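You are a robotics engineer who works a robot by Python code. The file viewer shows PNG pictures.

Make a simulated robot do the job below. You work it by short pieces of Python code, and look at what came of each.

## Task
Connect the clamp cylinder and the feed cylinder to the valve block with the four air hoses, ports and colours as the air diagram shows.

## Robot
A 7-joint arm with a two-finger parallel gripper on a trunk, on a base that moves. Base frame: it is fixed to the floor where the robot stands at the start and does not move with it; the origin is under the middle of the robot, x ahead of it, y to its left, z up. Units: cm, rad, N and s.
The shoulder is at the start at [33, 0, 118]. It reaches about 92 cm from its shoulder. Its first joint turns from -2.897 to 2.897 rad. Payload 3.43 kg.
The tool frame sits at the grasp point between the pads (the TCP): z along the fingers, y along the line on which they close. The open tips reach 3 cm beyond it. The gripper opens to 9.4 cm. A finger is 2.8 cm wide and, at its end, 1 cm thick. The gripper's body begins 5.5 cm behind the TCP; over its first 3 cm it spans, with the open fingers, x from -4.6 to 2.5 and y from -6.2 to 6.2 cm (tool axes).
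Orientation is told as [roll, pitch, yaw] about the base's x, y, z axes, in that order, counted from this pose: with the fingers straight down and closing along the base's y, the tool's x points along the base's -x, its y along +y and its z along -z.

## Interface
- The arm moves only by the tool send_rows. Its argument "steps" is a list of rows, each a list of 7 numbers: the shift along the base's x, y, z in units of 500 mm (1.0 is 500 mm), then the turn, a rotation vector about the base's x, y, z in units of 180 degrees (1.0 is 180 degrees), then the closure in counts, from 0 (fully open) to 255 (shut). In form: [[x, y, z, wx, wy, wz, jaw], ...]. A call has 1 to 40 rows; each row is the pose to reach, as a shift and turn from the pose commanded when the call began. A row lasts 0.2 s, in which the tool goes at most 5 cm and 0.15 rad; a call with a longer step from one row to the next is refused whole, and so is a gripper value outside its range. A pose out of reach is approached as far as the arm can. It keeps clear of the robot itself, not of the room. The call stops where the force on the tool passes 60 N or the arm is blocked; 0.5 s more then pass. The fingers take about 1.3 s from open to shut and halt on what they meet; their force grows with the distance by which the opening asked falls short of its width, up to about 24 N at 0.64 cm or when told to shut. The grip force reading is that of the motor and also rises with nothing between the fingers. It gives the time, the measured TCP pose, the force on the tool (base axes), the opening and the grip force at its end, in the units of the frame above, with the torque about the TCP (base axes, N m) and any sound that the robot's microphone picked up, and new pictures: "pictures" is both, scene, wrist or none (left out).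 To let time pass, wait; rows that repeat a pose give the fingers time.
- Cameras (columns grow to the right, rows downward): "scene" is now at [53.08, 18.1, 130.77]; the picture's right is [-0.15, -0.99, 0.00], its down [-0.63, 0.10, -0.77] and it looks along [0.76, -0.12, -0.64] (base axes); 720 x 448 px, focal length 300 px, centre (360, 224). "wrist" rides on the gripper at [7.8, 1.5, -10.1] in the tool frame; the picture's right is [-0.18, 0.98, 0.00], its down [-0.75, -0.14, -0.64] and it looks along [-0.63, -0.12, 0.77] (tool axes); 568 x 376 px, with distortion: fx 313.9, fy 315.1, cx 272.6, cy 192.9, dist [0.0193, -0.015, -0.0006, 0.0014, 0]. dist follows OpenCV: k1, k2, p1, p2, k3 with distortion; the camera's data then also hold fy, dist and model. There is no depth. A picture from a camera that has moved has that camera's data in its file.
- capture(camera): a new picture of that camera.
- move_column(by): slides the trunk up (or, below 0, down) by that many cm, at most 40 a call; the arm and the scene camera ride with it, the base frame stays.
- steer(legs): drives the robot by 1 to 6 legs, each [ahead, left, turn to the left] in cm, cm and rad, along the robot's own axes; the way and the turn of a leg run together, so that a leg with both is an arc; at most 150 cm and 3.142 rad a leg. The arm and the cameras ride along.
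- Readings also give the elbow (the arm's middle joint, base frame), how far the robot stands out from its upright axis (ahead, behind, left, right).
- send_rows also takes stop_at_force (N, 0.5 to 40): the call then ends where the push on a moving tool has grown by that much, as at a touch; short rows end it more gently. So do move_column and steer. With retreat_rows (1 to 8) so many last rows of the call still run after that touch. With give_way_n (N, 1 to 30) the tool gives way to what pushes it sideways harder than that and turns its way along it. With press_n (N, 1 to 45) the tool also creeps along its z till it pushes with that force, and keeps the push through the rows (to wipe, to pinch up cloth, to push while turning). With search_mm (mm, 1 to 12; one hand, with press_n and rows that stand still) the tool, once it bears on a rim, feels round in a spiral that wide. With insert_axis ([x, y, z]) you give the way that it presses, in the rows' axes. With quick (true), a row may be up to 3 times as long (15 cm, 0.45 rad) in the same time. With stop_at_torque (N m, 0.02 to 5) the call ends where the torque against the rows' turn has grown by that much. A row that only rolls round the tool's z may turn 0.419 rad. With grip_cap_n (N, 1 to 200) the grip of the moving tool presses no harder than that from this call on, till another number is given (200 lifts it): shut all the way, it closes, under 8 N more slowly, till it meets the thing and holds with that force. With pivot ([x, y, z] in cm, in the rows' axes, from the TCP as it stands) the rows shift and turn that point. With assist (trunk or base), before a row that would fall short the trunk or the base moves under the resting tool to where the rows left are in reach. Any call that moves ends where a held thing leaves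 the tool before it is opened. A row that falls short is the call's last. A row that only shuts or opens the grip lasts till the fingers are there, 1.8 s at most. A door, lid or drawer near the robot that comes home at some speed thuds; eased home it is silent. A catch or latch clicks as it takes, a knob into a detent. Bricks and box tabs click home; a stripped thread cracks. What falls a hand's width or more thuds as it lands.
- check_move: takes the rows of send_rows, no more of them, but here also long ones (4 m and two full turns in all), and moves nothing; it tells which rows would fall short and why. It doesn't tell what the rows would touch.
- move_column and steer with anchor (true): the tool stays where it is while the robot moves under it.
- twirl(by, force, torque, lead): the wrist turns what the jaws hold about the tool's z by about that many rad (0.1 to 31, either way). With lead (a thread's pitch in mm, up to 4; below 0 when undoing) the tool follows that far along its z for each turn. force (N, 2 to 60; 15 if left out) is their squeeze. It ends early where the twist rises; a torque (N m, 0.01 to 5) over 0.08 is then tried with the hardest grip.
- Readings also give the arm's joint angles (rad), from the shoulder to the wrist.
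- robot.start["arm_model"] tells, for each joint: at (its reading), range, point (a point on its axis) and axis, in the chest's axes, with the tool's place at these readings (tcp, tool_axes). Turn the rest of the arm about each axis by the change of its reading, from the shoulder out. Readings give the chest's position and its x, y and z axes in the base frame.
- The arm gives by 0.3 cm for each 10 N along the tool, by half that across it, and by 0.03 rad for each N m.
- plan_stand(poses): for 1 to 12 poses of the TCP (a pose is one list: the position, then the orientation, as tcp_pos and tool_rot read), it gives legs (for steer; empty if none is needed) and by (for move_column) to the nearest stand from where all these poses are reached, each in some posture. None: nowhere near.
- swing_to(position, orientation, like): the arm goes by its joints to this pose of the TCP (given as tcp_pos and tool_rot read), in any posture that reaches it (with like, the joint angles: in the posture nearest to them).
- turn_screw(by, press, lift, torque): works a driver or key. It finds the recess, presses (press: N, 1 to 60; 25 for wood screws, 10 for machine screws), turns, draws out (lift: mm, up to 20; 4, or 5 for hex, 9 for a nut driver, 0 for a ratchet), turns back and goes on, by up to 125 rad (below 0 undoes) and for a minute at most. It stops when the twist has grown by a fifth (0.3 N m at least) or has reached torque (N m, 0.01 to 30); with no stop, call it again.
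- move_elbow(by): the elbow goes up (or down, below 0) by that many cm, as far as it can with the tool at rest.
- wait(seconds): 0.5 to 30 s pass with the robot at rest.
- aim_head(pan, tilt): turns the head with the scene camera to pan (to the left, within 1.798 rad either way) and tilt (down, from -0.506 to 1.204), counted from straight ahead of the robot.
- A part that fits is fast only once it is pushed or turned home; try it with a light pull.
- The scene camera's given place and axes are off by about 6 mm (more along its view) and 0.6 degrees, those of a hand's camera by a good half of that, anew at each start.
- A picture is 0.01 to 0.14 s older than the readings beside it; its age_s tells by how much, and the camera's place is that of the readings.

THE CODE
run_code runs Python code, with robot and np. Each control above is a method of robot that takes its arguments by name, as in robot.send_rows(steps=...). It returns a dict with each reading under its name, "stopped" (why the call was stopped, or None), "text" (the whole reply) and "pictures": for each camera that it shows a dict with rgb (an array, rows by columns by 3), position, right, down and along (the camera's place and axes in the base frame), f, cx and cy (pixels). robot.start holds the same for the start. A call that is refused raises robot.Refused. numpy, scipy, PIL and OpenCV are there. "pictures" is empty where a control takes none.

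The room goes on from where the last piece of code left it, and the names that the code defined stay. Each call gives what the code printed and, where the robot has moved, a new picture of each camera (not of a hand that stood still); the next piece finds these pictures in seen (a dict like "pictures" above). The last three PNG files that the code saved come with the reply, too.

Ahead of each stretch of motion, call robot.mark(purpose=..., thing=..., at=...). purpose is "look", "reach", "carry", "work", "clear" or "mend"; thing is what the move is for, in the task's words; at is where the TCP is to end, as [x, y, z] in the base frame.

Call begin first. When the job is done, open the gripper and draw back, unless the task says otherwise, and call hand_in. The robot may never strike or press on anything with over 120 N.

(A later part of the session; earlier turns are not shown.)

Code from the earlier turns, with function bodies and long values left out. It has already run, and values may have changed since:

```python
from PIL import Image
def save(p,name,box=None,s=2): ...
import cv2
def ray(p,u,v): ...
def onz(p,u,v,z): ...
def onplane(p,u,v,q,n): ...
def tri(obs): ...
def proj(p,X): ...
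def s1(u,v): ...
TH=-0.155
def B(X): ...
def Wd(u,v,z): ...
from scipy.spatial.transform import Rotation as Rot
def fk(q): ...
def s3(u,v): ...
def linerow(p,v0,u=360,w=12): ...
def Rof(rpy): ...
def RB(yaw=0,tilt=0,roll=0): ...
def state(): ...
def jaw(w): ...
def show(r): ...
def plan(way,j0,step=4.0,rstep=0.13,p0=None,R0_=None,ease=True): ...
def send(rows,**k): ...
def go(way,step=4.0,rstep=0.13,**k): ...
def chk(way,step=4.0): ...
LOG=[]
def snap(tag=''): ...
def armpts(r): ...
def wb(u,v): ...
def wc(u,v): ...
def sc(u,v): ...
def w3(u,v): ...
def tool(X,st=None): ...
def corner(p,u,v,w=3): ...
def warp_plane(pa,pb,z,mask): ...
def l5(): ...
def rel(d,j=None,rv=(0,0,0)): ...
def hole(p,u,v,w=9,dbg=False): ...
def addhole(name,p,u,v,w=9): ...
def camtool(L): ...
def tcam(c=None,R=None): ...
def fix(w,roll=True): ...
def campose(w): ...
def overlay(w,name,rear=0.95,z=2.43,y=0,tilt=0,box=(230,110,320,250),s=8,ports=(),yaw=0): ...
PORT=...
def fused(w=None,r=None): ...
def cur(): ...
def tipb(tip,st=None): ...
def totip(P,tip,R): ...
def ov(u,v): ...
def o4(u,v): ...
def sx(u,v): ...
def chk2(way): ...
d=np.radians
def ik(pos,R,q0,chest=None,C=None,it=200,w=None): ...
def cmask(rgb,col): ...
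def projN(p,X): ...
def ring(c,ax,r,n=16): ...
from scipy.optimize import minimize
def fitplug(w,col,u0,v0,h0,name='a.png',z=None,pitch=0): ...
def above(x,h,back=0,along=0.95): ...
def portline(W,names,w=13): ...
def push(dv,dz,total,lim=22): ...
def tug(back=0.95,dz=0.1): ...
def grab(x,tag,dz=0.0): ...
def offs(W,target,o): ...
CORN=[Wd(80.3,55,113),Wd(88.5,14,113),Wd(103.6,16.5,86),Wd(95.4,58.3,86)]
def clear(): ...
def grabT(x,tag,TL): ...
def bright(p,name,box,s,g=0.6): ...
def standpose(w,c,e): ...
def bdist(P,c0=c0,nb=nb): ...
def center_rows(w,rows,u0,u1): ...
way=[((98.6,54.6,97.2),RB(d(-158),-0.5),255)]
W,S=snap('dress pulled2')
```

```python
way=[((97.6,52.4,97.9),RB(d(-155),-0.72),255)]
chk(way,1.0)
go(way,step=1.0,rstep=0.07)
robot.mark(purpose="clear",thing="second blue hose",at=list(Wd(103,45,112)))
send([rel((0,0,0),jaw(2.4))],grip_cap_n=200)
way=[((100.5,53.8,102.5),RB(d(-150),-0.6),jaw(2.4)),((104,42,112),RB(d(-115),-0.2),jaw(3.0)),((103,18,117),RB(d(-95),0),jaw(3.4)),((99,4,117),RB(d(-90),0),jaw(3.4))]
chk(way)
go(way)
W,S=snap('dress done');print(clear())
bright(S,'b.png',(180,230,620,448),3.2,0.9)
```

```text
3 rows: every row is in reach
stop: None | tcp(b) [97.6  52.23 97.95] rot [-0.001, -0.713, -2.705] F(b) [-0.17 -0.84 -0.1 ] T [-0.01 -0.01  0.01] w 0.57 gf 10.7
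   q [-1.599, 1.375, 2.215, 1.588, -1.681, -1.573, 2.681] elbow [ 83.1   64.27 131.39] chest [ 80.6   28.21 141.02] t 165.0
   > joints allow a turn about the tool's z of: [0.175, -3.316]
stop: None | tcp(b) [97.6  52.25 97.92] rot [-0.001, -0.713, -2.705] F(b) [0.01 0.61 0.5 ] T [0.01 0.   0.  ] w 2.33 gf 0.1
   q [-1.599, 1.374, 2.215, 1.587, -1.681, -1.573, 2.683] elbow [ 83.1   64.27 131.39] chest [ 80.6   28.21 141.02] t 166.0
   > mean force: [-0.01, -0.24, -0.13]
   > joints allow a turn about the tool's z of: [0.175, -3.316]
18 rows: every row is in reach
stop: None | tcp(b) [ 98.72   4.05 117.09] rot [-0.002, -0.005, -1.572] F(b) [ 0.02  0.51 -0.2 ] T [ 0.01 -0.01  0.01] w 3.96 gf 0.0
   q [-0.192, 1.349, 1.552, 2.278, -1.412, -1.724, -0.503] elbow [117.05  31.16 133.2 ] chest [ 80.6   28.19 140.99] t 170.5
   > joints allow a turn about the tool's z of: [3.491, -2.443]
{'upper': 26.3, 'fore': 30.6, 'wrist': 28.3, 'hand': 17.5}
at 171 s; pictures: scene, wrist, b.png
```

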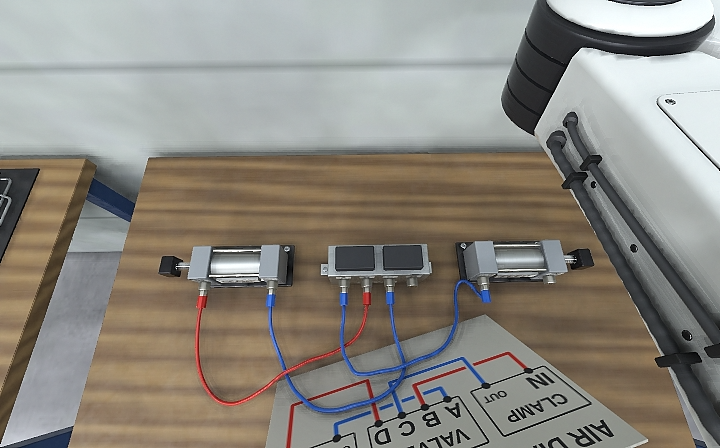

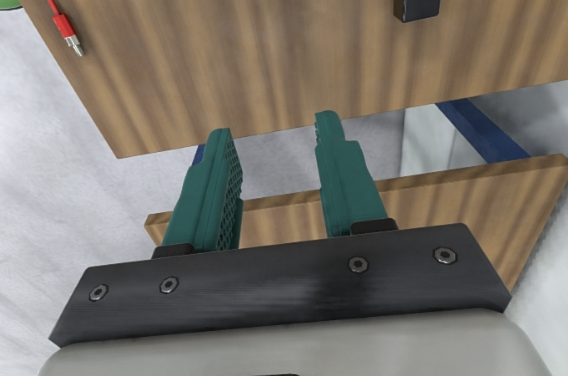

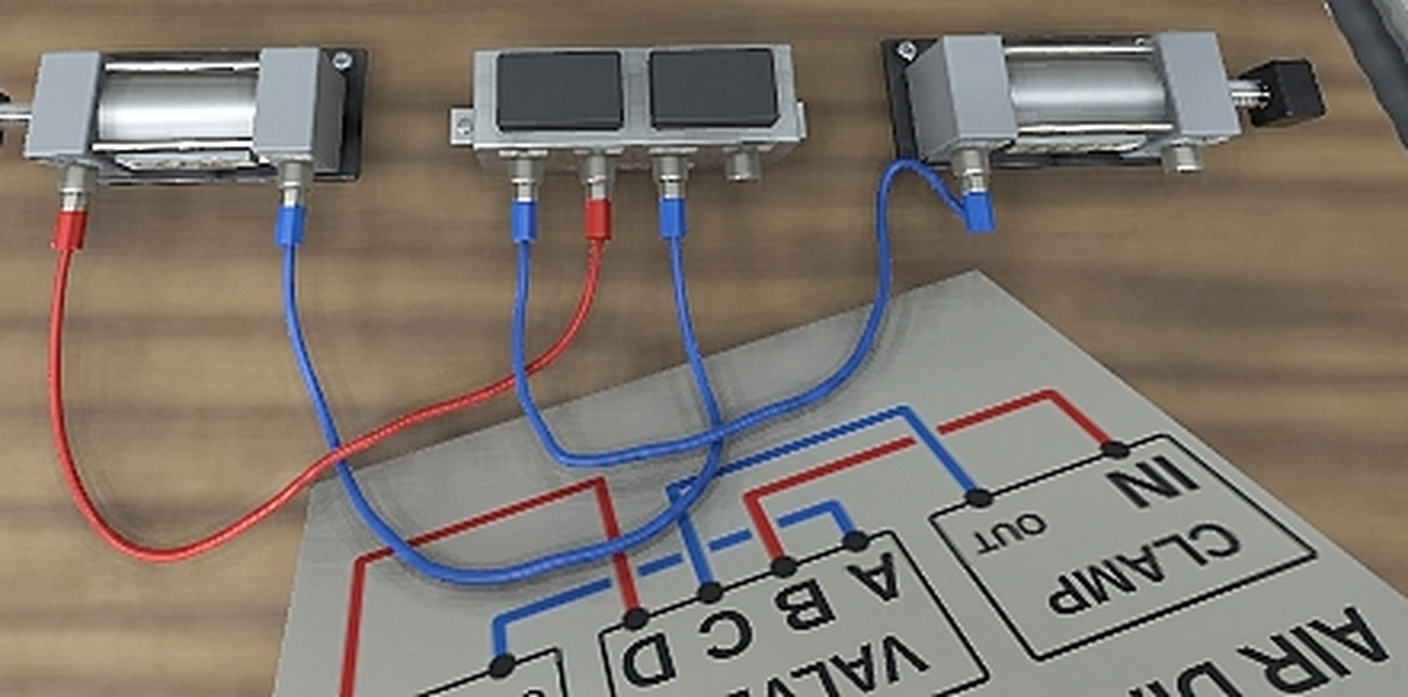

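```python
import inspect
W,S=snap('s0')
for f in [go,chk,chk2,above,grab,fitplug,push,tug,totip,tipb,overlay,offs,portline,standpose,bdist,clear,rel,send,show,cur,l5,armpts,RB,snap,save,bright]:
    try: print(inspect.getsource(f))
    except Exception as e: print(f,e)
print(PORT, CORN)
```

```text
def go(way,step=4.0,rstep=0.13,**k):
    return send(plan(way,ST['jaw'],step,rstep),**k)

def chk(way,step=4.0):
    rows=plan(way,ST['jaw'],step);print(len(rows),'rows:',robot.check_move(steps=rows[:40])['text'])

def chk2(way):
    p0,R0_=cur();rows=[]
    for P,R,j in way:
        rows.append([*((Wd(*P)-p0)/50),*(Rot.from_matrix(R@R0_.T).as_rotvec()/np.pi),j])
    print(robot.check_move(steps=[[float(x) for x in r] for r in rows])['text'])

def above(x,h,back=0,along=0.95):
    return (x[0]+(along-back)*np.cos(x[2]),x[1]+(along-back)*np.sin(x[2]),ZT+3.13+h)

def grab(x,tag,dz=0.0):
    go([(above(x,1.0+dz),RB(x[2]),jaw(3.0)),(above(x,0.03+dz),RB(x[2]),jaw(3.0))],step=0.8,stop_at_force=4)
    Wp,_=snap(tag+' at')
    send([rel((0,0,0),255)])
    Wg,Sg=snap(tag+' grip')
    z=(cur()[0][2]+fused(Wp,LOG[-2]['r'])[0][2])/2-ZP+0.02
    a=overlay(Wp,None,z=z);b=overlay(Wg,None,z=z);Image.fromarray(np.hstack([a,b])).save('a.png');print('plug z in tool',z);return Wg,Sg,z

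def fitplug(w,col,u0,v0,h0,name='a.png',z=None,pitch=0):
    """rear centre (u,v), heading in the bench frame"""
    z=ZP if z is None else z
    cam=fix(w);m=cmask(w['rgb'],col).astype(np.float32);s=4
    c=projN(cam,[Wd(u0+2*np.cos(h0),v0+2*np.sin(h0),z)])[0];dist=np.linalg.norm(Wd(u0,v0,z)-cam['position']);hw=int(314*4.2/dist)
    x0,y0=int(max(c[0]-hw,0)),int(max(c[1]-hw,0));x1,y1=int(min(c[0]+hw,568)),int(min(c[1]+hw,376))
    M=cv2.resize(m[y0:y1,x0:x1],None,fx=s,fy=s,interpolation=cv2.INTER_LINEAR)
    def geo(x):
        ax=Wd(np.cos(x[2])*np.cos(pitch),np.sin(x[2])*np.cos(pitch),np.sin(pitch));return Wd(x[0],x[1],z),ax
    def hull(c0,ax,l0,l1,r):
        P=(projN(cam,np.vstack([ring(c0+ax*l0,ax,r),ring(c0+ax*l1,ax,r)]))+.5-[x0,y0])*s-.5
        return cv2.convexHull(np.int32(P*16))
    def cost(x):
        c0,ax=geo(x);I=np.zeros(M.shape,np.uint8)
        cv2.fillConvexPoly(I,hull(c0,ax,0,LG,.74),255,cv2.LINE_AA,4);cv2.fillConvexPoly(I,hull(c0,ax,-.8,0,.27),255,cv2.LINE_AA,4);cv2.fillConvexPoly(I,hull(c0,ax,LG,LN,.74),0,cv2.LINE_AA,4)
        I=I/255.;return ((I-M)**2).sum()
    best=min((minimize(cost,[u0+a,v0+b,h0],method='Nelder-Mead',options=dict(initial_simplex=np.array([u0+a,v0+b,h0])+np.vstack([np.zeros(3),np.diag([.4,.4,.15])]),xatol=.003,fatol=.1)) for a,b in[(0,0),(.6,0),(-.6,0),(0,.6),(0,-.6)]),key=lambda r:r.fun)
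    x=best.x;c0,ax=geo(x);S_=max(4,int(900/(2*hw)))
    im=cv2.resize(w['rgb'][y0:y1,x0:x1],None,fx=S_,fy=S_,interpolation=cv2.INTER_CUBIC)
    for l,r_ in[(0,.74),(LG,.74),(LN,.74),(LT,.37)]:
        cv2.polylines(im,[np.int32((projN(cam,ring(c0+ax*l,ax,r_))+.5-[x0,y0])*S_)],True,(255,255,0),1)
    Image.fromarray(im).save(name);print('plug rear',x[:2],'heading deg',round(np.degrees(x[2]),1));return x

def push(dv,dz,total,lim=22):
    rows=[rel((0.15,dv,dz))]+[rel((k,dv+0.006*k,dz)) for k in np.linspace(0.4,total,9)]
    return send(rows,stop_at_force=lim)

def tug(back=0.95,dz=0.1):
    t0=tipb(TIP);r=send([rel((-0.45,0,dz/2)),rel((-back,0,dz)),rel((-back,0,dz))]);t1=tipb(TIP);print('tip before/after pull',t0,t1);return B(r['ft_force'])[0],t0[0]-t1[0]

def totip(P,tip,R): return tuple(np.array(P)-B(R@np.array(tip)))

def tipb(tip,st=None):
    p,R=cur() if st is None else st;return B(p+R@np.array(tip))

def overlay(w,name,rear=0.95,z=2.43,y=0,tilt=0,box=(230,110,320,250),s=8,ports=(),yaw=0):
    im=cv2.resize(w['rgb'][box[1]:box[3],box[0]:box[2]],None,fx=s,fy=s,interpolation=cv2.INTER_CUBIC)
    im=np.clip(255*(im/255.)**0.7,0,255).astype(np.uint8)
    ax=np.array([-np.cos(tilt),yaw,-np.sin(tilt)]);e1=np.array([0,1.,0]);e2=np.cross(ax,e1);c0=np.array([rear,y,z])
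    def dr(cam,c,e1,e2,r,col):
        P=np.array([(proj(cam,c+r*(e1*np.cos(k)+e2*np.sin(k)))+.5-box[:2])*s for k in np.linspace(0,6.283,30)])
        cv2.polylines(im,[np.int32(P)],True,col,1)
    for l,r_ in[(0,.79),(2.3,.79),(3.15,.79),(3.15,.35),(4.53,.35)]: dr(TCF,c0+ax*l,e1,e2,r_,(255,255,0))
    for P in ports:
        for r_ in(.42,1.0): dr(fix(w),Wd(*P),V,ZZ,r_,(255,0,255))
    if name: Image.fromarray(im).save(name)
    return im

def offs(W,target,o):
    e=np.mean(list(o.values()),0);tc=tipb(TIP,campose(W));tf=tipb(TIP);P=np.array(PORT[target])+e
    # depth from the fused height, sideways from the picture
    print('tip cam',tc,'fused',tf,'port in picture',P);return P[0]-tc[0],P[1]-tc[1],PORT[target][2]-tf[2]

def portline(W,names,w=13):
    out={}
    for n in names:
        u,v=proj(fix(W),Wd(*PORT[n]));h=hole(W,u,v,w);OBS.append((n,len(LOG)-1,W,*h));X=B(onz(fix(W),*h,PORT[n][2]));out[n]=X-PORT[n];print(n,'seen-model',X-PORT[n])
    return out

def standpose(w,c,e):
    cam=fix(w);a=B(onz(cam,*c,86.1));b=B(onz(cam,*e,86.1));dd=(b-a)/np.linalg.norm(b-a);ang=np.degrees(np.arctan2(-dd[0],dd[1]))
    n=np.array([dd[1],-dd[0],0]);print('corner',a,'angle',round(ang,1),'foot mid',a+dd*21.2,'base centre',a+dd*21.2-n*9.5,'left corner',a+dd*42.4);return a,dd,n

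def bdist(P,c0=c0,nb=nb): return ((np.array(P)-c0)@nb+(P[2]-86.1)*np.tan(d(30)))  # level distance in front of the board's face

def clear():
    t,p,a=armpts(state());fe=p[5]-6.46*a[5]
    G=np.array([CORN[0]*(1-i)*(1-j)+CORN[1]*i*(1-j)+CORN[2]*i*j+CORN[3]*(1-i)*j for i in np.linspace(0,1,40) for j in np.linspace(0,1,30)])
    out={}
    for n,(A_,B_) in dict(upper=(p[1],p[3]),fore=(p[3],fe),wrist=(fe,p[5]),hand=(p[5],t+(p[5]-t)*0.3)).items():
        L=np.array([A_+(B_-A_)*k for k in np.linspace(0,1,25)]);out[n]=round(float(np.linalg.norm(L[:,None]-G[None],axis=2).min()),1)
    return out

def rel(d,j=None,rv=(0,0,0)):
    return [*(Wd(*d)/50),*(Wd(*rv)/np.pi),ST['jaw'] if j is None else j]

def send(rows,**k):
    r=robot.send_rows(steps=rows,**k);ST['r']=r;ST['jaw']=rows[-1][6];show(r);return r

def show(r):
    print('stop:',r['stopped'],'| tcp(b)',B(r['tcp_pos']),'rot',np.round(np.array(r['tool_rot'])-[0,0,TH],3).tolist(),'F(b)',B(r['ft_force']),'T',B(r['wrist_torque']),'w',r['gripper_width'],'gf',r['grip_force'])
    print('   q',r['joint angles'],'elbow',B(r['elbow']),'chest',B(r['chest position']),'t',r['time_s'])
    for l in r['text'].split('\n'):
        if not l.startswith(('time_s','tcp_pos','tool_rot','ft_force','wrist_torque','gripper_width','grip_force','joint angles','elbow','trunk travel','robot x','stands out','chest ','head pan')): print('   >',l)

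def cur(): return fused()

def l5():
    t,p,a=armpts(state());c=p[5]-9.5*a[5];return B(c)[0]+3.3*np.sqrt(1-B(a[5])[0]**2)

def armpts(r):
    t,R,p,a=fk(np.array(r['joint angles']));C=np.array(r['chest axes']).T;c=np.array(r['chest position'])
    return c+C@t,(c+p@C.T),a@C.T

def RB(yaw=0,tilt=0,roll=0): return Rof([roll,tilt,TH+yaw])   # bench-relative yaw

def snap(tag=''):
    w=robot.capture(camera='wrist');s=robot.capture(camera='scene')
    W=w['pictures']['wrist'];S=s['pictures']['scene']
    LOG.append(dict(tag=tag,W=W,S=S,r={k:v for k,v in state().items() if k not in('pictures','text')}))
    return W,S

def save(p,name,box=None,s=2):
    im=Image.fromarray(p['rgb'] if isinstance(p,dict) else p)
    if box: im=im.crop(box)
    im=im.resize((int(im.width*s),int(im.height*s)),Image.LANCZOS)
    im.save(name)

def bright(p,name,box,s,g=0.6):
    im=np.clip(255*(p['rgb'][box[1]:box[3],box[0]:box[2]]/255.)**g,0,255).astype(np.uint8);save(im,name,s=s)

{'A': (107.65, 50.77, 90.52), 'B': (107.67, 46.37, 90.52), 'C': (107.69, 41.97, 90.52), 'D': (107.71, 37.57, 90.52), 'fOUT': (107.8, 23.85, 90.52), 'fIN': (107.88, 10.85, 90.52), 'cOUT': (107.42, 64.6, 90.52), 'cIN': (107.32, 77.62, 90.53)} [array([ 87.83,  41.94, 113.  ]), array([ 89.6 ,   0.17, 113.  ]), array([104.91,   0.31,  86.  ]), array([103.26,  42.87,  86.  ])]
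at 171 s; pictures: none, as the robot has not moved
```

```python
save(S,'a.png',s=2);save(W,'b.png',s=2)
print(state()['text'])
print(B(S['position']),B(S['along']))
print([ (i,l['tag']) for i,l in enumerate(LOG)])
```

```text
time_s: 170.5
tcp_pos: [98.16, -11.24, 117.09]
tool_rot: [-0.002, -0.005, -1.727]
ft_force: [0.1, 0.5, -0.2]
wrist_torque: [0.01, -0.01, 0.01]
gripper_width: 3.96
grip_force: 0.0
joint angles: [-0.192, 1.349, 1.552, 2.278, -1.412, -1.724, -0.503]
elbow: [120.46, 12.72, 133.2]
joints allow a turn about the tool's z of: [3.491, -2.443]
trunk travel left (down, up): [-60.5, 0.5]
robot x, y, heading: [51.14, 20.68, -0.163]
stands out: [76.9, 45.0, 31.7, 31.8]
chest position: [83.99, 15.41, 140.99]
chest axes: [[0.9871, -0.1599, -0.0002], [0.1599, 0.9871, 0.0], [0.0002, 0.0, 1.0]]
head pan, tilt: [-0.002, 1.201]
[ 97.77  47.6  149.99] [ 0.36 -0.   -0.93]
[(0, 'Ba far pre'), (1, 'Ba far pre2'), (2, 'Ba far touch'), (3, 'Ba far grip'), (4, 'C far'), (5, 'C near'), (6, 'C align'), (7, 'C push'), (8, 'C align2'), (9, 'C in'), (10, 'C in2'), (11, 'to Ba near'), (12, 'Ba near pre'), (13, 'Ba near at'), (14, 'Ba near grip'), (15, 'Ba carry1'), (16, 'Ba carry2'), (17, 'cOUT far'), (18, 'cOUT near'), (19, 'cOUT align'), (20, 'cOUT push'), (21, 'R2 right pre'), (22, 'R2 right at'), (23, 'R2 right grip'), (24, 'B far'), (25, 'B align'), (26, 'B push'), (27, 'B open'), (28, 'R2 left pre'), (29, 'R2 left at'), (30, 'R2 left grip'), (31, 'cIN far'), (32, 'cIN align'), (33, 'cIN push'), (34, 'Bb far pre'), (35, 'Bb far at'), (36, 'Bb far grip'), (37, 'A far'), (38, 'A align'), (39, 'A push'), (40, 'A open'), (41, 'Bb near pre'), (42, 'Bb near at'), (43, 'Bb near grip'), (44, 'fOUT far'), (45, 'fOUT mend1'), (46, 'fOUT mend2'), (47, 'fOUT mend3'), (48, 'fOUT near'),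 (49, 'fOUT align'), (50, 'fOUT push'), (51, 'fOUT push2'), (52, 'fOUT open'), (53, 'after fOUT'), (54, 'dress pre'), (55, 'dress at'), (56, 'dress grip'), (57, 'dress pulled'), (58, 'dress pulled2'), (59, 'dress done'), (60, 's0')]
at 171 s; pictures: a.png, b.png
```

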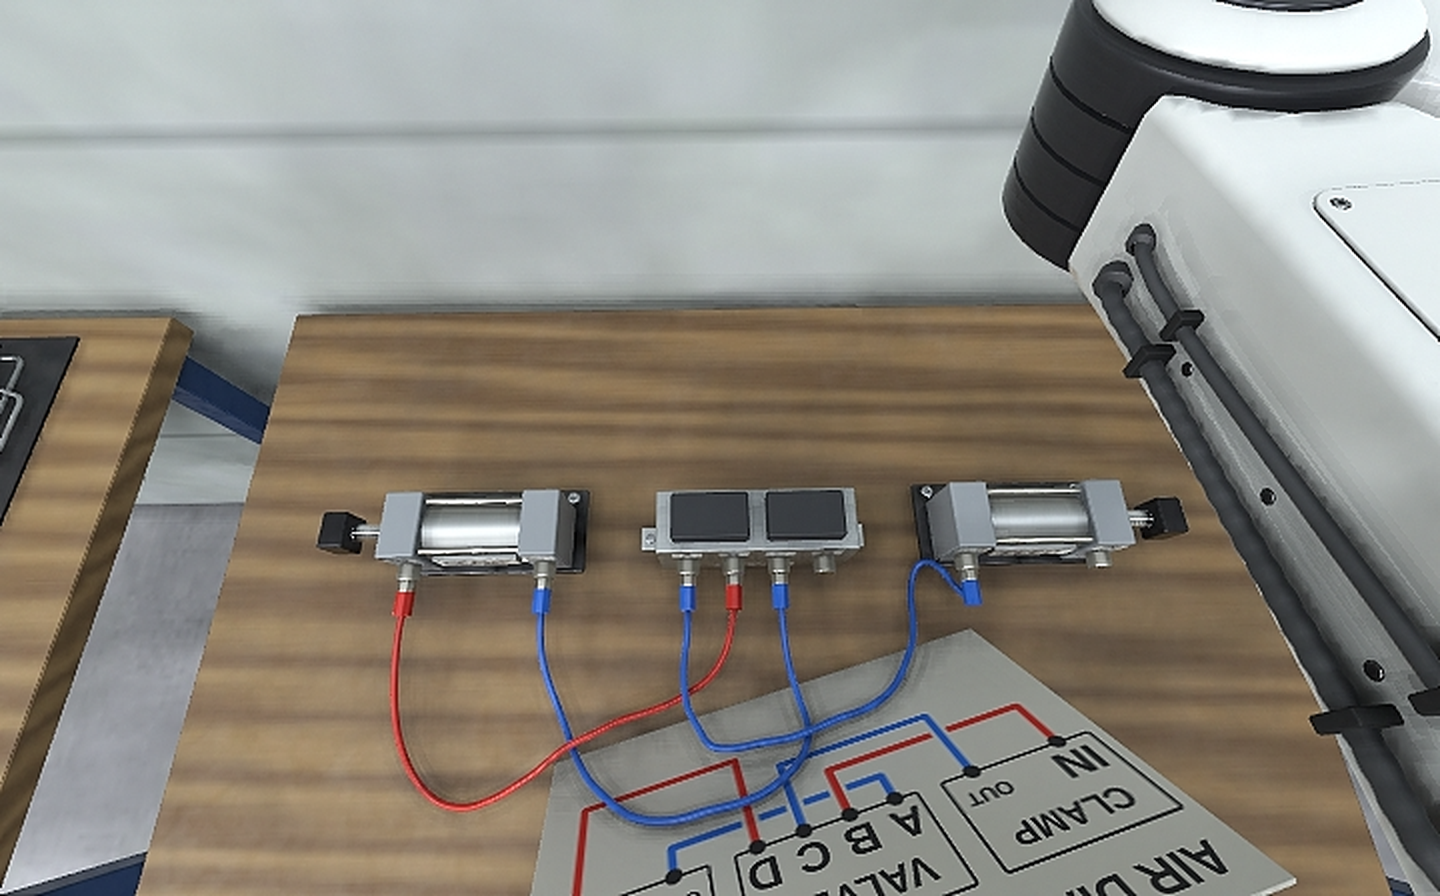

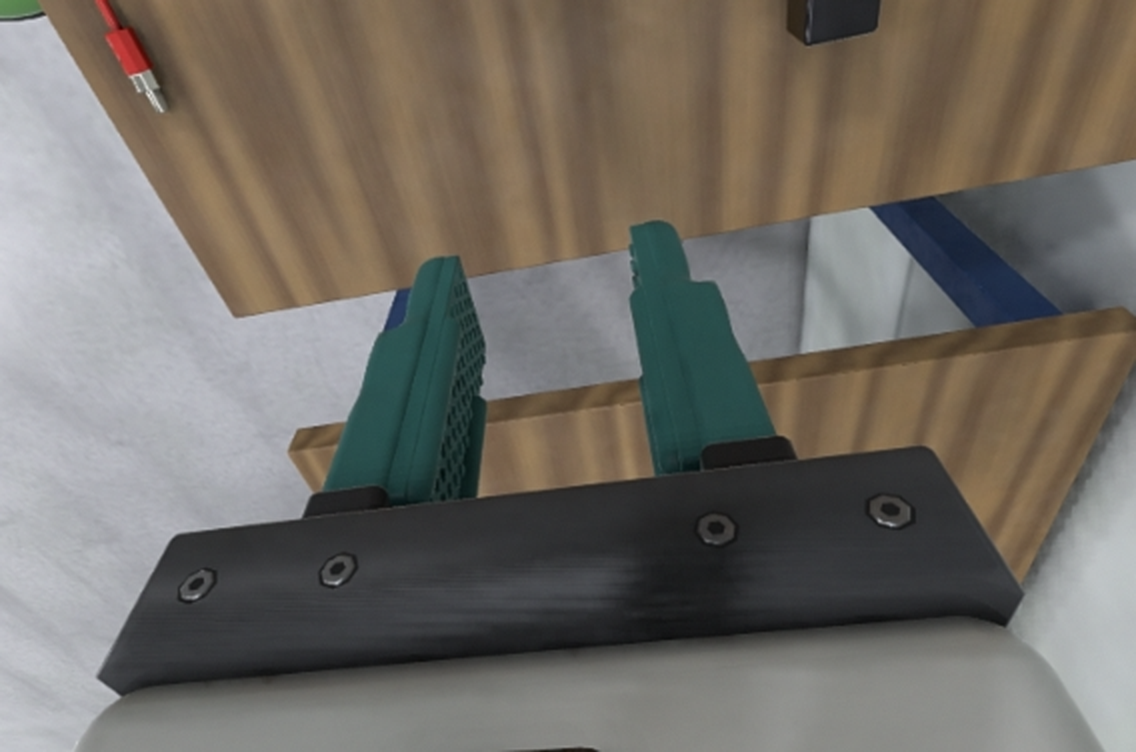

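```python
am=robot.start['arm_model'];print(am)
for i in [3,4,10,13,17,22,24,29,31,35,37,42,44,45,46,47,48,52,53,55,57,58,59]:
    r=LOG[i]['r'];print(i,LOG[i]['tag'],'tcp',B(r['tcp_pos']).round(0),'yaw',round(np.degrees(r['tool_rot'][2]-TH)),'q',np.round(r['joint angles'],2),'el',B(r['elbow']).round(0),'ch',B(r['chest position']).round(0))
```

```text
{'at': [0.26704, 1.62595, 1.11928, 1.69716, -1.69227, -2.00992, -2.00399], 'range': [[-2.86234, 2.86234], [-1.15192, 2.16421], [-2.56563, 2.56563], [0.03491, 2.56563], [-2.86234, 2.86234], [-2.00713, 2.00713], [-3.00197, 3.00197]], 'point': [[-0.02, 0.01, 10.03], [-0.02, 0.01, 0.03], [10.7, -2.93, 0.64], [34.73, -13.0, 3.72], [34.19, -23.04, 8.6], [19.82, -38.7, 18.12], [19.82, -38.7, 11.12]], 'axis': [[0.0002, -0.0001, -1.0], [-0.2639, -0.9645, 0.0], [0.9631, -0.2635, 0.0553], [-0.0671, -0.434, -0.8984], [-0.38, -0.8214, 0.4252], [-0.9076, 0.4199, -0.0001], [0.0, 0.0, -1.0]], 'slides': [False, False, False, False, False, False, False], 'tcp': [19.82, -38.7, -2.38], 'tool_axes': [[-1.0, 0.0002, 0.0], [0.0002, 1.0, 0.0], [0.0, 0.0, -1.0]]}
3 Ba far grip tcp [134.  10.  89.] yaw 13 q [-0.25  1.31  2.18  0.92 -1.74 -0.93 -0.92] el [115.  29. 129.] ch [ 81.  23. 141.]
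4 C far tcp [101.  42.  99.] yaw 0 q [-1.74  1.44  2.15  2.15 -1.11 -1.18 -0.56] el [ 78.  60. 134.] ch [ 81.  23. 141.]
10 C in2 tcp [106.  42.  93.] yaw 0 q [-1.62  1.31  2.18  1.92 -1.08 -1.14 -0.5 ] el [ 82.  59. 129.] ch [ 81.  23. 141.]
13 Ba near at tcp [92. -4. 89.] yaw -132 q [ 0.01  1.05  2.12  1.89 -0.88 -1.29  0.16] el [112.  20. 121.] ch [ 81.  23. 141.]
17 cOUT far tcp [101.  69. 100.] yaw 0 q [-1.91  1.28  2.01  2.16 -1.07 -1.39 -0.37] el [ 73.  83. 128.] ch [ 81.  49. 140.]
22 R2 right at tcp [129.  23.  89.] yaw -87 q [-0.12  1.04  1.61  0.95 -1.15 -1.25  0.6 ] el [113.  49. 121.] ch [ 81.  49. 140.]
24 B far tcp [102.  47.  99.] yaw 0 q [-1.21  1.13  2.09  2.34 -0.9  -1.55 -1.26] el [ 96.  79. 123.] ch [ 81.  49. 140.]
29 R2 left at tcp [132.  68.  89.] yaw 37 q [-0.97  1.06  1.64  0.95 -1.18 -1.23 -0.72] el [102.  74. 122.] ch [ 81.  49. 140.]
31 cIN far tcp [101.  78.  97.] yaw 1 q [-2.    1.24  1.97  1.92 -1.11 -1.33 -0.06] el [ 70.  82. 127.] ch [ 81.  49. 141.]
35 Bb far at tcp [130.   2.  89.] yaw 13 q [-0.12  0.94  1.38  0.93 -0.96 -1.35 -1.06] el [111.  28. 119.] ch [ 81.  28. 140.]
37 A far tcp [103.  51.  98.] yaw 0 q [-1.83  1.36  2.07  2.03 -1.14 -1.23 -0.34] el [ 75.  64. 131.] ch [ 81.  28. 140.]
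42 Bb near at tcp [105.   3.  89.] yaw -104 q [-0.18  1.07  2.    1.7  -0.98 -1.41  0.09] el [112.  30. 121.] ch [ 81.  28. 140.]
44 fOUT far tcp [103.  24.  98.] yaw 1 q [-1.09  1.14  2.09  2.21 -1.05 -1.49 -1.27] el [ 99.  56. 123.] ch [ 81.  28. 140.]
45 fOUT mend1 tcp [105.  15. 114.] yaw -45 q [-0.38  1.52  1.89  1.94 -1.86 -1.75 -0.78] el [116.  38. 138.] ch [ 81.  28. 140.]
46 fOUT mend2 tcp [103.   4.  99.] yaw -88 q [-0.13  1.33  2.    1.93 -1.23 -1.4  -0.37] el [117.  29. 130.] ch [ 81.  28. 140.]
47 fOUT mend3 tcp [103.  12.  96.] yaw -72 q [-0.18  1.28  2.13  1.78 -1.37 -1.56 -0.49] el [115.  31. 128.] ch [ 81.  28. 140.]
48 fOUT near tcp [102.  24.  95.] yaw 1 q [-0.97  1.24  2.21  2.12 -1.07 -1.28 -1.35] el [103.  55. 127.] ch [ 81.  28. 140.]
52 fOUT open tcp [106.  24.  93.] yaw 0 q [-0.93  1.24  2.18  2.   -1.11 -1.24 -1.25] el [104.  54. 126.] ch [ 81.  28. 140.]
53 after fOUT tcp [101.   3. 114.] yaw -45 q [-0.19  1.45  1.7   2.18 -1.4  -1.54 -1.23] el [118.  31. 136.] ch [ 81.  28. 141.]
55 dress at tcp [96. 46. 94.] yaw -95 q [-1.78  1.45  2.35  2.16 -0.96 -1.03  1.06] el [ 76.  64. 133.] ch [ 81.  28. 141.]
57 dress pulled tcp [97. 51. 97.] yaw -150 q [-1.68  1.43  2.25  1.77 -1.6  -1.34  2.52] el [ 80.  65. 134.] ch [ 81.  28. 141.]
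58 dress pulled2 tcp [98. 55. 97.] yaw -158 q [-1.64  1.44  2.23  1.66 -1.59 -1.38  2.71] el [ 81.  65. 134.] ch [ 81.  28. 141.]
59 dress done tcp [ 99.   4. 117.] yaw -90 q [-0.19  1.35  1.55  2.28 -1.41 -1.72 -0.5 ] el [117.  31. 133.] ch [ 81.  28. 141.]
at 171 s; pictures: none, as the robot has not moved
```

```python
from scipy.optimize import least_squares
CORN=[Wd(77.2,59.4,112.5),Wd(88.8,18.6,112.5),Wd(103.2,22.65,86),Wd(91.6,63.45,86)]
RNG=np.array(am['range'])
def ik(P,R,q3,q0,ch=None):
    r=state();C=np.array(r['chest axes']).T;c=np.array(r['chest position']) if ch is None else Wd(*ch)
    def res(x):
        q=np.r_[x[:2],q3,x[2:]];t,Rr,_,_=fk(q)
        return np.r_[(c+C@t-Wd(*P))/10,Rot.from_matrix(C@Rr@R.T).as_rotvec()]
    i=[0,1,3,4,5,6];s=least_squares(res,np.clip(np.array(q0)[i],RNG[i,0]+1e-3,RNG[i,1]-1e-3),bounds=(RNG[i,0],RNG[i,1]))
    return np.r_[s.x[:2],q3,s.x[2:]],s.cost,c
def clr(q,c):
    r=dict(state());r['joint angles']=q;r['chest position']=c
    t,p,a=armpts(r);fe=p[5]-6.46*a[5]
    G=np.array([CORN[0]*(1-i)*(1-j)+CORN[1]*i*(1-j)+CORN[2]*i*j+CORN[3]*(1-i)*j for i in np.linspace(0,1,40) for j in np.linspace(0,1,30)])
    out={}
    for n,(A_,B_) in dict(upper=(p[1],p[3]),fore=(p[3],fe),wrist=(fe,p[5]),hand=(p[5],t+(p[5]-t)*0.3)).items():
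        L=np.array([A_+(B_-A_)*k for k in np.linspace(0,1,25)]);out[n]=round(float(np.linalg.norm(L[:,None]-G[None],axis=2).min()),1)
    return B(p[3]).round(0),out
q0=np.array(state()['joint angles'])
for P,yaw in [((73.3,8,89),-90),((73.3,-15,105),-90),((103,10.7,93),0),((73.3,32,89),90),((103,37.6,93),0)]:
    print(P,yaw)
    for q3 in (0.8,1.2,1.55,1.9,2.2):
        best=min((ik(P,RB(d(yaw)),q3,np.r_[a,q0[1:6],b]) for a in(-1.5,0,1) for b in(-2,0,2)),key=lambda s:s[1])
        q,cst,c=best;print('  ',np.round(q,2),round(cst,4),*clr(q,c))
```

```text
(73.3, 8, 89) -90
   [ 0.3  -0.77  0.8   2.22  0.77 -1.74  0.68] 0.0484 [ 57.  33. 113.] {'upper': 21.4, 'fore': 18.5, 'wrist': 18.8, 'hand': 24.9}
   [ 0.22 -0.54  1.2   1.93  1.07 -2.01  0.43] 0.2978 [ 62.  29. 109.] {'upper': 18.2, 'fore': 23.1, 'wrist': 29.8, 'hand': 31.6}
   [ 0.45  0.36  1.55  1.54 -0.7  -2.01 -0.5 ] 0.3966 [ 91.  19. 106.] {'upper': 0.2, 'fore': 1.2, 'wrist': 32.9, 'hand': 32.3}
   [ 0.33  0.52  1.9   1.84 -0.65 -2.01 -0.8 ] 0.1109 [ 96.  19. 108.] {'upper': 4.0, 'fore': 3.4, 'wrist': 28.2, 'hand': 27.5}
   [ 0.29  0.79  2.2   2.07 -0.65 -1.6  -1.08] 0.0034 [103.  18. 113.] {'upper': 12.0, 'fore': 8.0, 'wrist': 20.6, 'hand': 20.6}
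(73.3, -15, 105) -90
   [ 0.89  0.4   0.8   1.93 -0.45 -2.01 -0.34] 0.0223 [ 89.  13. 108.] {'upper': 3.2, 'fore': 6.1, 'wrist': 35.7, 'hand': 35.3}
   [ 0.81  0.75  1.2   1.79 -0.77 -1.98 -0.69] 0.0 [ 96.   7. 115.] {'upper': 11.6, 'fore': 14.2, 'wrist': 39.2, 'hand': 37.0}
   [ 0.77  1.09  1.55  1.74 -1.1  -1.67 -0.92] 0.0 [101.   2. 124.] {'upper': 19.6, 'fore': 23.5, 'wrist': 39.2, 'hand': 37.0}
   [ 0.86  1.47  1.9   1.72 -1.41 -1.26 -1.06] 0.0 [102.  -2. 136.] {'upper': 26.6, 'fore': 33.4, 'wrist': 39.2, 'hand': 37.0}
   [ 1.    1.74  2.2   1.72 -1.66 -0.93 -1.07] 0.0 [ 98.  -5. 145.] {'upper': 29.0, 'fore': 38.5, 'wrist': 39.2, 'hand': 37.0}
(103, 10.7, 93) 0
   [-0.72 -0.53  0.8   2.26  0.39 -1.85  0.1 ] 0.0 [ 70.  15. 108.] {'upper': 15.8, 'fore': 2.4, 'wrist': 12.6, 'hand': 12.0}
   [-1.03 -0.53  1.2   2.11  0.79 -2.01  0.14] 0.0604 [ 75.  11. 108.] {'upper': 13.7, 'fore': 7.6, 'wrist': 19.1, 'hand': 15.5}
   [-0.8   0.4   1.55  1.82 -0.62 -2.01 -0.93] 0.0862 [ 94.  36. 107.] {'upper': 5.3, 'fore': 5.3, 'wrist': 22.8, 'hand': 15.9}
   [-0.95  0.57  1.9   2.04 -0.57 -1.84 -1.15] 0.0016 [ 95.  42. 109.] {'upper': 8.7, 'fore': 8.7, 'wrist': 16.8, 'hand': 12.5}
   [-0.38  1.28  2.2   2.01 -1.   -1.17 -1.84] 0.0 [114.  38. 128.] {'upper': 25.0, 'fore': 21.0, 'wrist': 15.6, 'hand': 12.0}
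(73.3, 32, 89) 90
   [ 2.01 -0.81  0.8   2.18  1.25 -1.89  2.18] 0.448 [ 89.  52. 113.] {'upper': 8.5, 'fore': 0.3, 'wrist': 23.5, 'hand': 24.0}
   [ 1.76  0.28  1.2   0.03 -1.3  -2.01 -3.  ] 2.2514 [ 75.  17. 106.] {'upper': 11.8, 'fore': 15.3, 'wrist': 32.9, 'hand': 31.6}
   [ 2.21  0.34  1.55  0.97 -0.85 -2.01  1.2 ] 1.6217 [ 70.  21. 106.] {'upper': 14.3, 'fore': 18.5, 'wrist': 43.4, 'hand': 35.9}
   [ 2.1   0.53  1.9   1.48 -0.99 -2.01  0.75] 1.0153 [ 69.  15. 108.] {'upper': 16.9, 'fore': 20.9, 'wrist': 35.3, 'hand': 31.4}
   [ 2.01  0.7   2.2   1.95 -0.87 -2.01  0.35] 0.3408 [ 68.  10. 111.] {'upper': 18.6, 'fore': 22.4, 'wrist': 22.8, 'hand': 22.4}
(103, 37.6, 93) 0
   [-2.01 -0.81  0.8   2.34  0.65 -1.73  1.48] 0.0077 [ 94.   7. 114.] {'upper': 10.4, 'fore': 6.7, 'wrist': 14.5, 'hand': 11.0}
   [-2.1  -0.61  1.2   2.11  1.04 -2.01  1.28] 0.1626 [ 94.  12. 110.] {'upper': 5.2, 'fore': 6.1, 'wrist': 24.0, 'hand': 15.0}
   [-1.86  0.43  1.55  1.72 -0.78 -2.01  0.13] 0.2693 [ 80.  44. 107.] {'upper': 2.3, 'fore': 0.5, 'wrist': 25.6, 'hand': 16.0}
   [-2.01  0.55  1.9   2.03 -0.62 -1.99 -0.11] 0.0312 [ 76.  46. 109.] {'upper': 4.8, 'fore': 0.3, 'wrist': 21.8, 'hand': 12.3}
   [-1.62  1.16  2.2   2.12 -0.87 -1.32 -0.74] 0.0 [ 82.  61. 124.] {'upper': 12.8, 'fore': 12.7, 'wrist': 16.9, 'hand': 9.9}
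at 171 s; pictures: none, as the robot has not moved
```

```python
def ik2(P,R,q2,ch,hd=0):
    r=state();C=Rot.from_rotvec([0,0,hd]).as_matrix()@np.array(r['chest axes']).T;c=Wd(*ch)
    i=[0,2,3,4,5,6]
    def res(x):
        q=np.r_[x[0],q2,x[1:]];t,Rr,_,_=fk(q)
        return np.r_[(c+C@t-Wd(*P))/10,Rot.from_matrix(C@Rr@R.T).as_rotvec()]
    best=None
    az=np.arctan2(P[1]-ch[1],P[0]-ch[0])
    for b in(-1.5,0,1.5):
        x0=np.array([-az-1.0,2.1,1.8,-1.1,-1.3,b])
        s=least_squares(res,np.clip(x0,RNG[i,0]+1e-3,RNG[i,1]-1e-3),bounds=(RNG[i,0],RNG[i,1]))
        if best is None or s.cost<best.cost: best=s
        if s.cost<1e-8: break
    s=best;return np.r_[s.x[0],q2,s.x[1:]],s.cost,c
for ch in [(80.6,28.2,141),(62,12,141),(56,15,141),(60,0,141)]:
    print('shoulder',ch)
    for P,yaw in [((73.3,8,89),-90),((73.3,-15,105),-90),((106,10.7,93),0),((73.3,32,89),90),((106,37.6,93),0)]:
        for q2 in (1.0,1.25):
            q,cst,c=ik2(P,RB(d(yaw)),q2,ch);print('  ',P,yaw,np.round(q,2),round(cst,4),*clr(q,c))
```

```text
shoulder (80.6, 28.2, 141)
   (73.3, 8, 89) -90 [ 0.52  1.    2.28  2.1  -0.71 -1.37 -1.36] 0.0 [105.  11. 119.] {'upper': 16.0, 'fore': 12.4, 'wrist': 19.0, 'hand': 19.0}
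   (73.3, 8, 89) -90 [ 0.87  1.25  2.39  2.08 -0.81 -1.1  -1.72] 0.0 [101.   0. 127.] {'upper': 21.6, 'fore': 18.6, 'wrist': 19.0, 'hand': 19.0}
   (73.3, -15, 105) -90 [ 0.77  1.    1.46  1.75 -1.02 -1.76 -0.87] 0.0 [100.   4. 121.] {'upper': 17.6, 'fore': 21.0, 'wrist': 39.2, 'hand': 37.0}
   (73.3, -15, 105) -90 [ 0.79  1.25  1.69  1.73 -1.23 -1.51 -0.99] 0.0 [102.   0. 129.] {'upper': 22.9, 'fore': 27.9, 'wrist': 39.2, 'hand': 37.0}
   (106, 10.7, 93) 0 [-0.63  1.    1.99  1.96 -0.88 -1.45 -1.5 ] 0.0 [107.  43. 120.] {'upper': 20.1, 'fore': 20.8, 'wrist': 17.9, 'hand': 13.6}
   (106, 10.7, 93) 0 [-0.44  1.25  2.15  1.94 -1.03 -1.19 -1.71] 0.0 [113.  40. 127.] {'upper': 24.6, 'fore': 23.0, 'wrist': 17.9, 'hand': 13.6}
   (73.3, 32, 89) 90 [-2.86  1.    2.57  2.15 -0.72 -1.76 -1.34] 0.1963 [ 53.  38. 118.] {'upper': 24.3, 'fore': 2.4, 'wrist': 1.7, 'hand': 1.7}
   (73.3, 32, 89) 90 [-2.86  1.25  2.57  2.2  -0.93 -1.34 -1.23] 0.1664 [ 48.  40. 126.] {'upper': 27.7, 'fore': 6.6, 'wrist': 5.2, 'hand': 5.2}
   (106, 37.6, 93) 0 [-1.67  1.    2.07  2.06 -0.83 -1.47 -0.59] 0.0 [ 81.  59. 119.] {'upper': 7.8, 'fore': 7.8, 'wrist': 19.4, 'hand': 12.4}
   (106, 37.6, 93) 0 [-1.44  1.25  2.2   2.04 -0.96 -1.21 -0.83] 0.0 [ 88.  62. 127.] {'upper': 18.6, 'fore': 18.6, 'wrist': 19.4, 'hand': 12.4}
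shoulder (62, 12, 141)
   (73.3, 8, 89) -90 [-1.33  1.    2.53  2.28 -0.51 -1.4   0.21] 0.0 [ 71.  40. 118.] {'upper': 12.4, 'fore': 11.2, 'wrist': 13.4, 'hand': 19.0}
   (73.3, 8, 89) -90 [-0.7   1.25  2.57  2.24 -0.68 -1.13 -0.35] 0.0036 [ 90.  32. 126.] {'upper': 14.6, 'fore': 6.2, 'wrist': 15.8, 'hand': 18.0}
   (73.3, -15, 105) -90 [-0.1   1.    1.74  2.22 -1.01 -1.78 -0.55] 0.0 [ 93.  11. 120.] {'upper': 11.7, 'fore': 11.7, 'wrist': 39.2, 'hand': 37.0}
   (73.3, -15, 105) -90 [ 0.    1.25  1.87  2.21 -1.14 -1.53 -0.7 ] 0.0 [ 97.   8. 128.] {'upper': 20.3, 'fore': 20.6, 'wrist': 39.2, 'hand': 37.0}
   (106, 10.7, 93) 0 [-0.92  1.    1.73  1.54 -1.   -1.42 -0.71] 0.0 [ 84.  34. 120.] {'upper': 8.0, 'fore': 7.4, 'wrist': 17.9, 'hand': 13.6}
   (106, 10.7, 93) 0 [-0.81  1.25  1.99  1.51 -1.25 -1.16 -0.84] 0.0 [ 88.  35. 128.] {'upper': 15.9, 'fore': 14.2, 'wrist': 17.9, 'hand': 13.6}
   (73.3, 32, 89) 90 [-2.42  1.    2.24  2.06 -0.74 -1.36 -1.51] 0.0 [ 42.  34. 119.] {'upper': 38.5, 'fore': 10.3, 'wrist': 10.3, 'hand': 11.6}
   (73.3, 32, 89) 90 [-2.09  1.25  2.37  2.05 -0.85 -1.09 -1.85] 0.0 [ 47.  43. 127.] {'upper': 36.2, 'fore': 8.4, 'wrist': 8.4, 'hand': 11.6}
   (106, 37.6, 93) 0 [-1.31  1.    1.57  1.26 -1.02 -1.4  -0.01] 0.0 [ 74.  41. 121.] {'upper': 11.8, 'fore': 6.4, 'wrist': 19.4, 'hand': 12.4}
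   (106, 37.6, 93) 0 [-1.23  1.25  1.93  1.23 -1.36 -1.14 -0.11] 0.0 [ 77.  44. 128.] {'upper': 16.2, 'fore': 11.8, 'wrist': 19.4, 'hand': 12.4}
shoulder (56, 15, 141)
   (73.3, 8, 89) -90 [-1.08  1.    2.35  2.16 -0.66 -1.38  0.16] 0.0 [ 72.  40. 119.] {'upper': 11.7, 'fore': 10.8, 'wrist': 13.6, 'hand': 19.0}
   (73.3, 8, 89) -90 [-0.67  1.25  2.45  2.14 -0.74 -1.11 -0.26] 0.0 [ 84.  34. 127.] {'upper': 14.1, 'fore': 8.2, 'wrist': 15.7, 'hand': 19.0}
   (73.3, -15, 105) -90 [-0.11  1.    1.64  2.06 -1.03 -1.77 -0.34] 0.0 [ 87.  15. 121.] {'upper': 9.3, 'fore': 9.3, 'wrist': 39.1, 'hand': 37.0}
   (73.3, -15, 105) -90 [-0.05  1.25  1.8   2.04 -1.18 -1.52 -0.48] 0.0 [ 91.  13. 129.] {'upper': 17.2, 'fore': 17.2, 'wrist': 39.2, 'hand': 37.0}
   (106, 10.7, 93) 0 [-0.71  1.    1.59  1.29 -1.02 -1.4  -0.64] 0.0 [ 82.  32. 121.] {'upper': 8.8, 'fore': 7.2, 'wrist': 17.9, 'hand': 13.6}
   (106, 10.7, 93) 0 [-0.64  1.25  1.94  1.26 -1.35 -1.14 -0.74] 0.0 [ 86.  33. 128.] {'upper': 15.6, 'fore': 13.0, 'wrist': 17.9, 'hand': 13.6}
   (73.3, 32, 89) 90 [-2.11  1.    2.21  2.03 -0.76 -1.36 -1.78] 0.0 [ 43.  42. 119.] {'upper': 37.9, 'fore': 8.8, 'wrist': 8.8, 'hand': 11.6}
   (73.3, 32, 89) 90 [-1.81  1.25  2.34  2.01 -0.87 -1.09 -2.09] 0.0 [ 51.  49. 127.] {'upper': 31.7, 'fore': 7.3, 'wrist': 7.3, 'hand': 11.6}
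   (106, 37.6, 93) 0 [-1.09  1.    1.46  1.07 -1.02 -1.39 -0.  ] 0.0 [ 74.  41. 121.] {'upper': 12.0, 'fore': 6.6, 'wrist': 19.4, 'hand': 12.4}
   (106, 37.6, 93) 0 [-1.04  1.25  1.91  1.04 -1.45 -1.12 -0.09] 0.0 [ 77.  43. 128.] {'upper': 16.4, 'fore': 11.8, 'wrist': 19.4, 'hand': 12.4}
shoulder (60, 0, 141)
   (73.3, 8, 89) -90 [-2.09  1.    2.43  2.22 -0.59 -1.39  1.07] 0.0 [ 47.  27. 119.] {'upper': 37.9, 'fore': 13.7, 'wrist': 13.7, 'hand': 19.0}
   (73.3, 8, 89) -90 [-1.59  1.25  2.52  2.21 -0.66 -1.12  0.56] 0.0 [ 62.  34. 126.] {'upper': 25.8, 'fore': 12.6, 'wrist': 12.7, 'hand': 19.0}
   (73.3, -15, 105) -90 [-0.62  1.    1.94  2.48 -0.94 -1.81 -0.32] 0.0 [ 87.  15. 120.] {'upper': 8.5, 'fore': 8.5, 'wrist': 39.0, 'hand': 37.0}
   (73.3, -15, 105) -90 [-0.44  1.25  2.02  2.47 -1.03 -1.56 -0.53] 0.0 [ 93.  12. 128.] {'upper': 17.3, 'fore': 17.3, 'wrist': 39.2, 'hand': 37.0}
   (106, 10.7, 93) 0 [-1.1   1.    1.66  1.41 -1.01 -1.41 -0.39] 0.0 [ 77.  26. 121.] {'upper': 12.1, 'fore': 5.7, 'wrist': 17.7, 'hand': 13.6}
   (106, 10.7, 93) 0 [-1.01  1.25  1.96  1.39 -1.3  -1.15 -0.51] 0.0 [ 82.  28. 128.] {'upper': 16.1, 'fore': 10.8, 'wrist': 17.9, 'hand': 13.6}
   (73.3, 32, 89) 90 [-2.3   1.    1.99  1.75 -0.91 -1.33 -1.24] 0.0 [ 43.  25. 120.] {'upper': 41.8, 'fore': 12.0, 'wrist': 11.6, 'hand': 11.6}
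   (73.3, 32, 89) 90 [-2.1   1.25  2.19  1.73 -1.09 -1.05 -1.44] 0.0 [ 45.  31. 127.] {'upper': 41.0, 'fore': 10.8, 'wrist': 10.8, 'hand': 11.6}
   (106, 37.6, 93) 0 [-1.19  1.    1.26  0.8  -0.96 -1.38  0.41] 0.0 [ 75.  28. 122.] {'upper': 14.0, 'fore': 6.4, 'wrist': 18.7, 'hand': 12.4}
   (106, 37.6, 93) 0 [-1.16  1.25  1.91  0.76 -1.58 -1.11  0.34] 0.0 [ 77.  30. 128.] {'upper': 17.5, 'fore': 10.5, 'wrist': 19.1, 'hand': 12.4}
at 171 s; pictures: none, as the robot has not moved
```

```python
import time
def hosesim(X0,path,Lg=8,mu=0.6,mp=40,nsub=2.0):
    # X0: nodes (2 cm apart); first two are held; last two segments are the free plug. units: weight of 1 cm hose = 1
    X=X0.copy();n=len(X);l=2.0;EI=Lg**3;wt=np.full(n,l);wt[-3:]+=mp/3
    kb=np.full(n-2,EI/l**3);kb[-2:]*=[2,10];ks=3000.;kc=300.;Nf=wt.copy();out=[]
    for (Pa,ya),(Pb,yb) in zip(path[:-1],path[1:]):
        m=int(max(np.linalg.norm(np.subtract(Pb,Pa))/nsub,abs(yb-ya)/8))+1
        for t in np.linspace(0,1,m+1)[1:]:
            P=np.array(Pa)*(1-t)+np.array(Pb)*t;y=d(ya*(1-t)+yb*t);h=np.array([np.cos(y),np.sin(y),0]);rear=P-[0,0,2.43]-0.95*h
            Xp=X.copy();X[0]=rear+l*h;X[1]=rear
            on=(Xp[:,0]>68.5)&(Xp[:,1]>-10.3)&(Xp[:,2]>85)
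            def E(z):
                Y=np.vstack([X[:2],z.reshape(-1,3)]);G=np.zeros_like(Y)
                e=np.diff(Y,axis=0);L=np.linalg.norm(e,axis=1);en=.5*ks*((L-l)**2).sum();g=ks*((L-l)/L)[:,None]*e;G[1:]+=g;G[:-1]-=g
                c=Y[2:]-2*Y[1:-1]+Y[:-2];en+=.5*(kb*(c**2).sum(1)).sum();g=kb[:,None]*c;G[2:]+=g;G[1:-1]-=2*g;G[:-2]+=g
                en+=wt@Y[:,2];G[:,2]+=wt
                p=np.maximum(86.4-Y[:,2],0)*on;en+=.5*kc*(p**2).sum();G[:,2]-=kc*p
                dl=Y[:,:2]-Xp[:,:2];s=np.sqrt((dl**2).sum(1)+.05**2);en+=mu*Nf@s;G[:,:2]+=(mu*Nf/s)[:,None]*dl
                return en,G[2:].ravel()
            r=minimize(E,X[2:].ravel(),jac=True,method='L-BFGS-B',options=dict(maxiter=500));X[2:]=r.x.reshape(-1,3)
            Nf=kc*np.maximum(86.4-X[:,2],0)*on
        out.append(X.copy())
    return out
X0=np.array([[73.3-0.8*k/29,7+2*k,86.4] for k in range(30)])
def plotsim(outs,name):
    ims=[]
    for o in outs:
        im=np.full((560,480,3),255,np.uint8);f=lambda p:(int((70-p[1])*4.3),int((150-p[0])*6))
        cv2.rectangle(im,f((68.5,99)),f((140.5,-10.3)),(200,170,120),1)
        cv2.polylines(im,[np.int32([f(p) for p in[(103.2,22.65),(91.6,63.45),(73.3,58.3),(84.9,17.5)]])],True,(120,120,120),1)
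        cv2.line(im,f((88.8,18.6)),f((77.2,59.4)),(0,0,0),1)
        for k,X in enumerate(o):
            col=(int(255*k/(len(o)-1)),0,int(255*(1-k/(len(o)-1))));cv2.polylines(im,[np.int32([f(p) for p in X])],False,col,2 if k==len(o)-1 else 1);cv2.circle(im,f(X[-1]),3,col,-1)
        ims.append(im)
    Image.fromarray(np.hstack(ims)).save(name)
path=[((73.3,8,89.2),-90),((73.3,-2,100),-90),((76,-22,115),-80),((95,-24,122),-50),((110,-12,122),-15),((108,3,112),0),((102,10.7,97),0),((106,10.7,93),0)]
t=time.time();outs=[hosesim(X0,path,Lg) for Lg in(6,9,13)];print(time.time()-t);plotsim(outs,'a.png')
for o in outs: print([tuple(X[-3].round(0)) for X in o],o[-1][:,2].max())
```

```text
28.23405933380127
[(np.float64(73.0), np.float64(49.0), np.float64(86.0)), (np.float64(74.0), np.float64(21.0), np.float64(86.0)), (np.float64(78.0), np.float64(11.0), np.float64(86.0)), (np.float64(79.0), np.float64(10.0), np.float64(86.0)), (np.float64(79.0), np.float64(10.0), np.float64(86.0)), (np.float64(79.0), np.float64(10.0), np.float64(86.0)), (np.float64(79.0), np.float64(10.0), np.float64(86.0))] 90.80999289101123
[(np.float64(73.0), np.float64(49.0), np.float64(86.0)), (np.float64(74.0), np.float64(22.0), np.float64(86.0)), (np.float64(78.0), np.float64(11.0), np.float64(86.0)), (np.float64(79.0), np.float64(11.0), np.float64(86.0)), (np.float64(79.0), np.float64(11.0), np.float64(86.0)), (np.float64(79.0), np.float64(11.0), np.float64(86.0)), (np.float64(79.0), np.float64(11.0), np.float64(86.0))] 90.57
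[(np.float64(73.0), np.float64(49.0), np.float64(86.0)), (np.float64(73.0), np.float64(23.0), np.float64(86.0)), (np.float64(78.0), np.float64(12.0), np.float64(87.0)), (np.float64(79.0), np.float64(12.0), np.float64(87.0)), (np.float64(79.0), np.float64(12.0), np.float64(86.0)), (np.float64(79.0), np.float64(13.0), np.float64(86.0)), (np.float64(77.0), np.float64(12.0), np.float64(86.0))] 90.57
at 171 s; pictures: a.png
```

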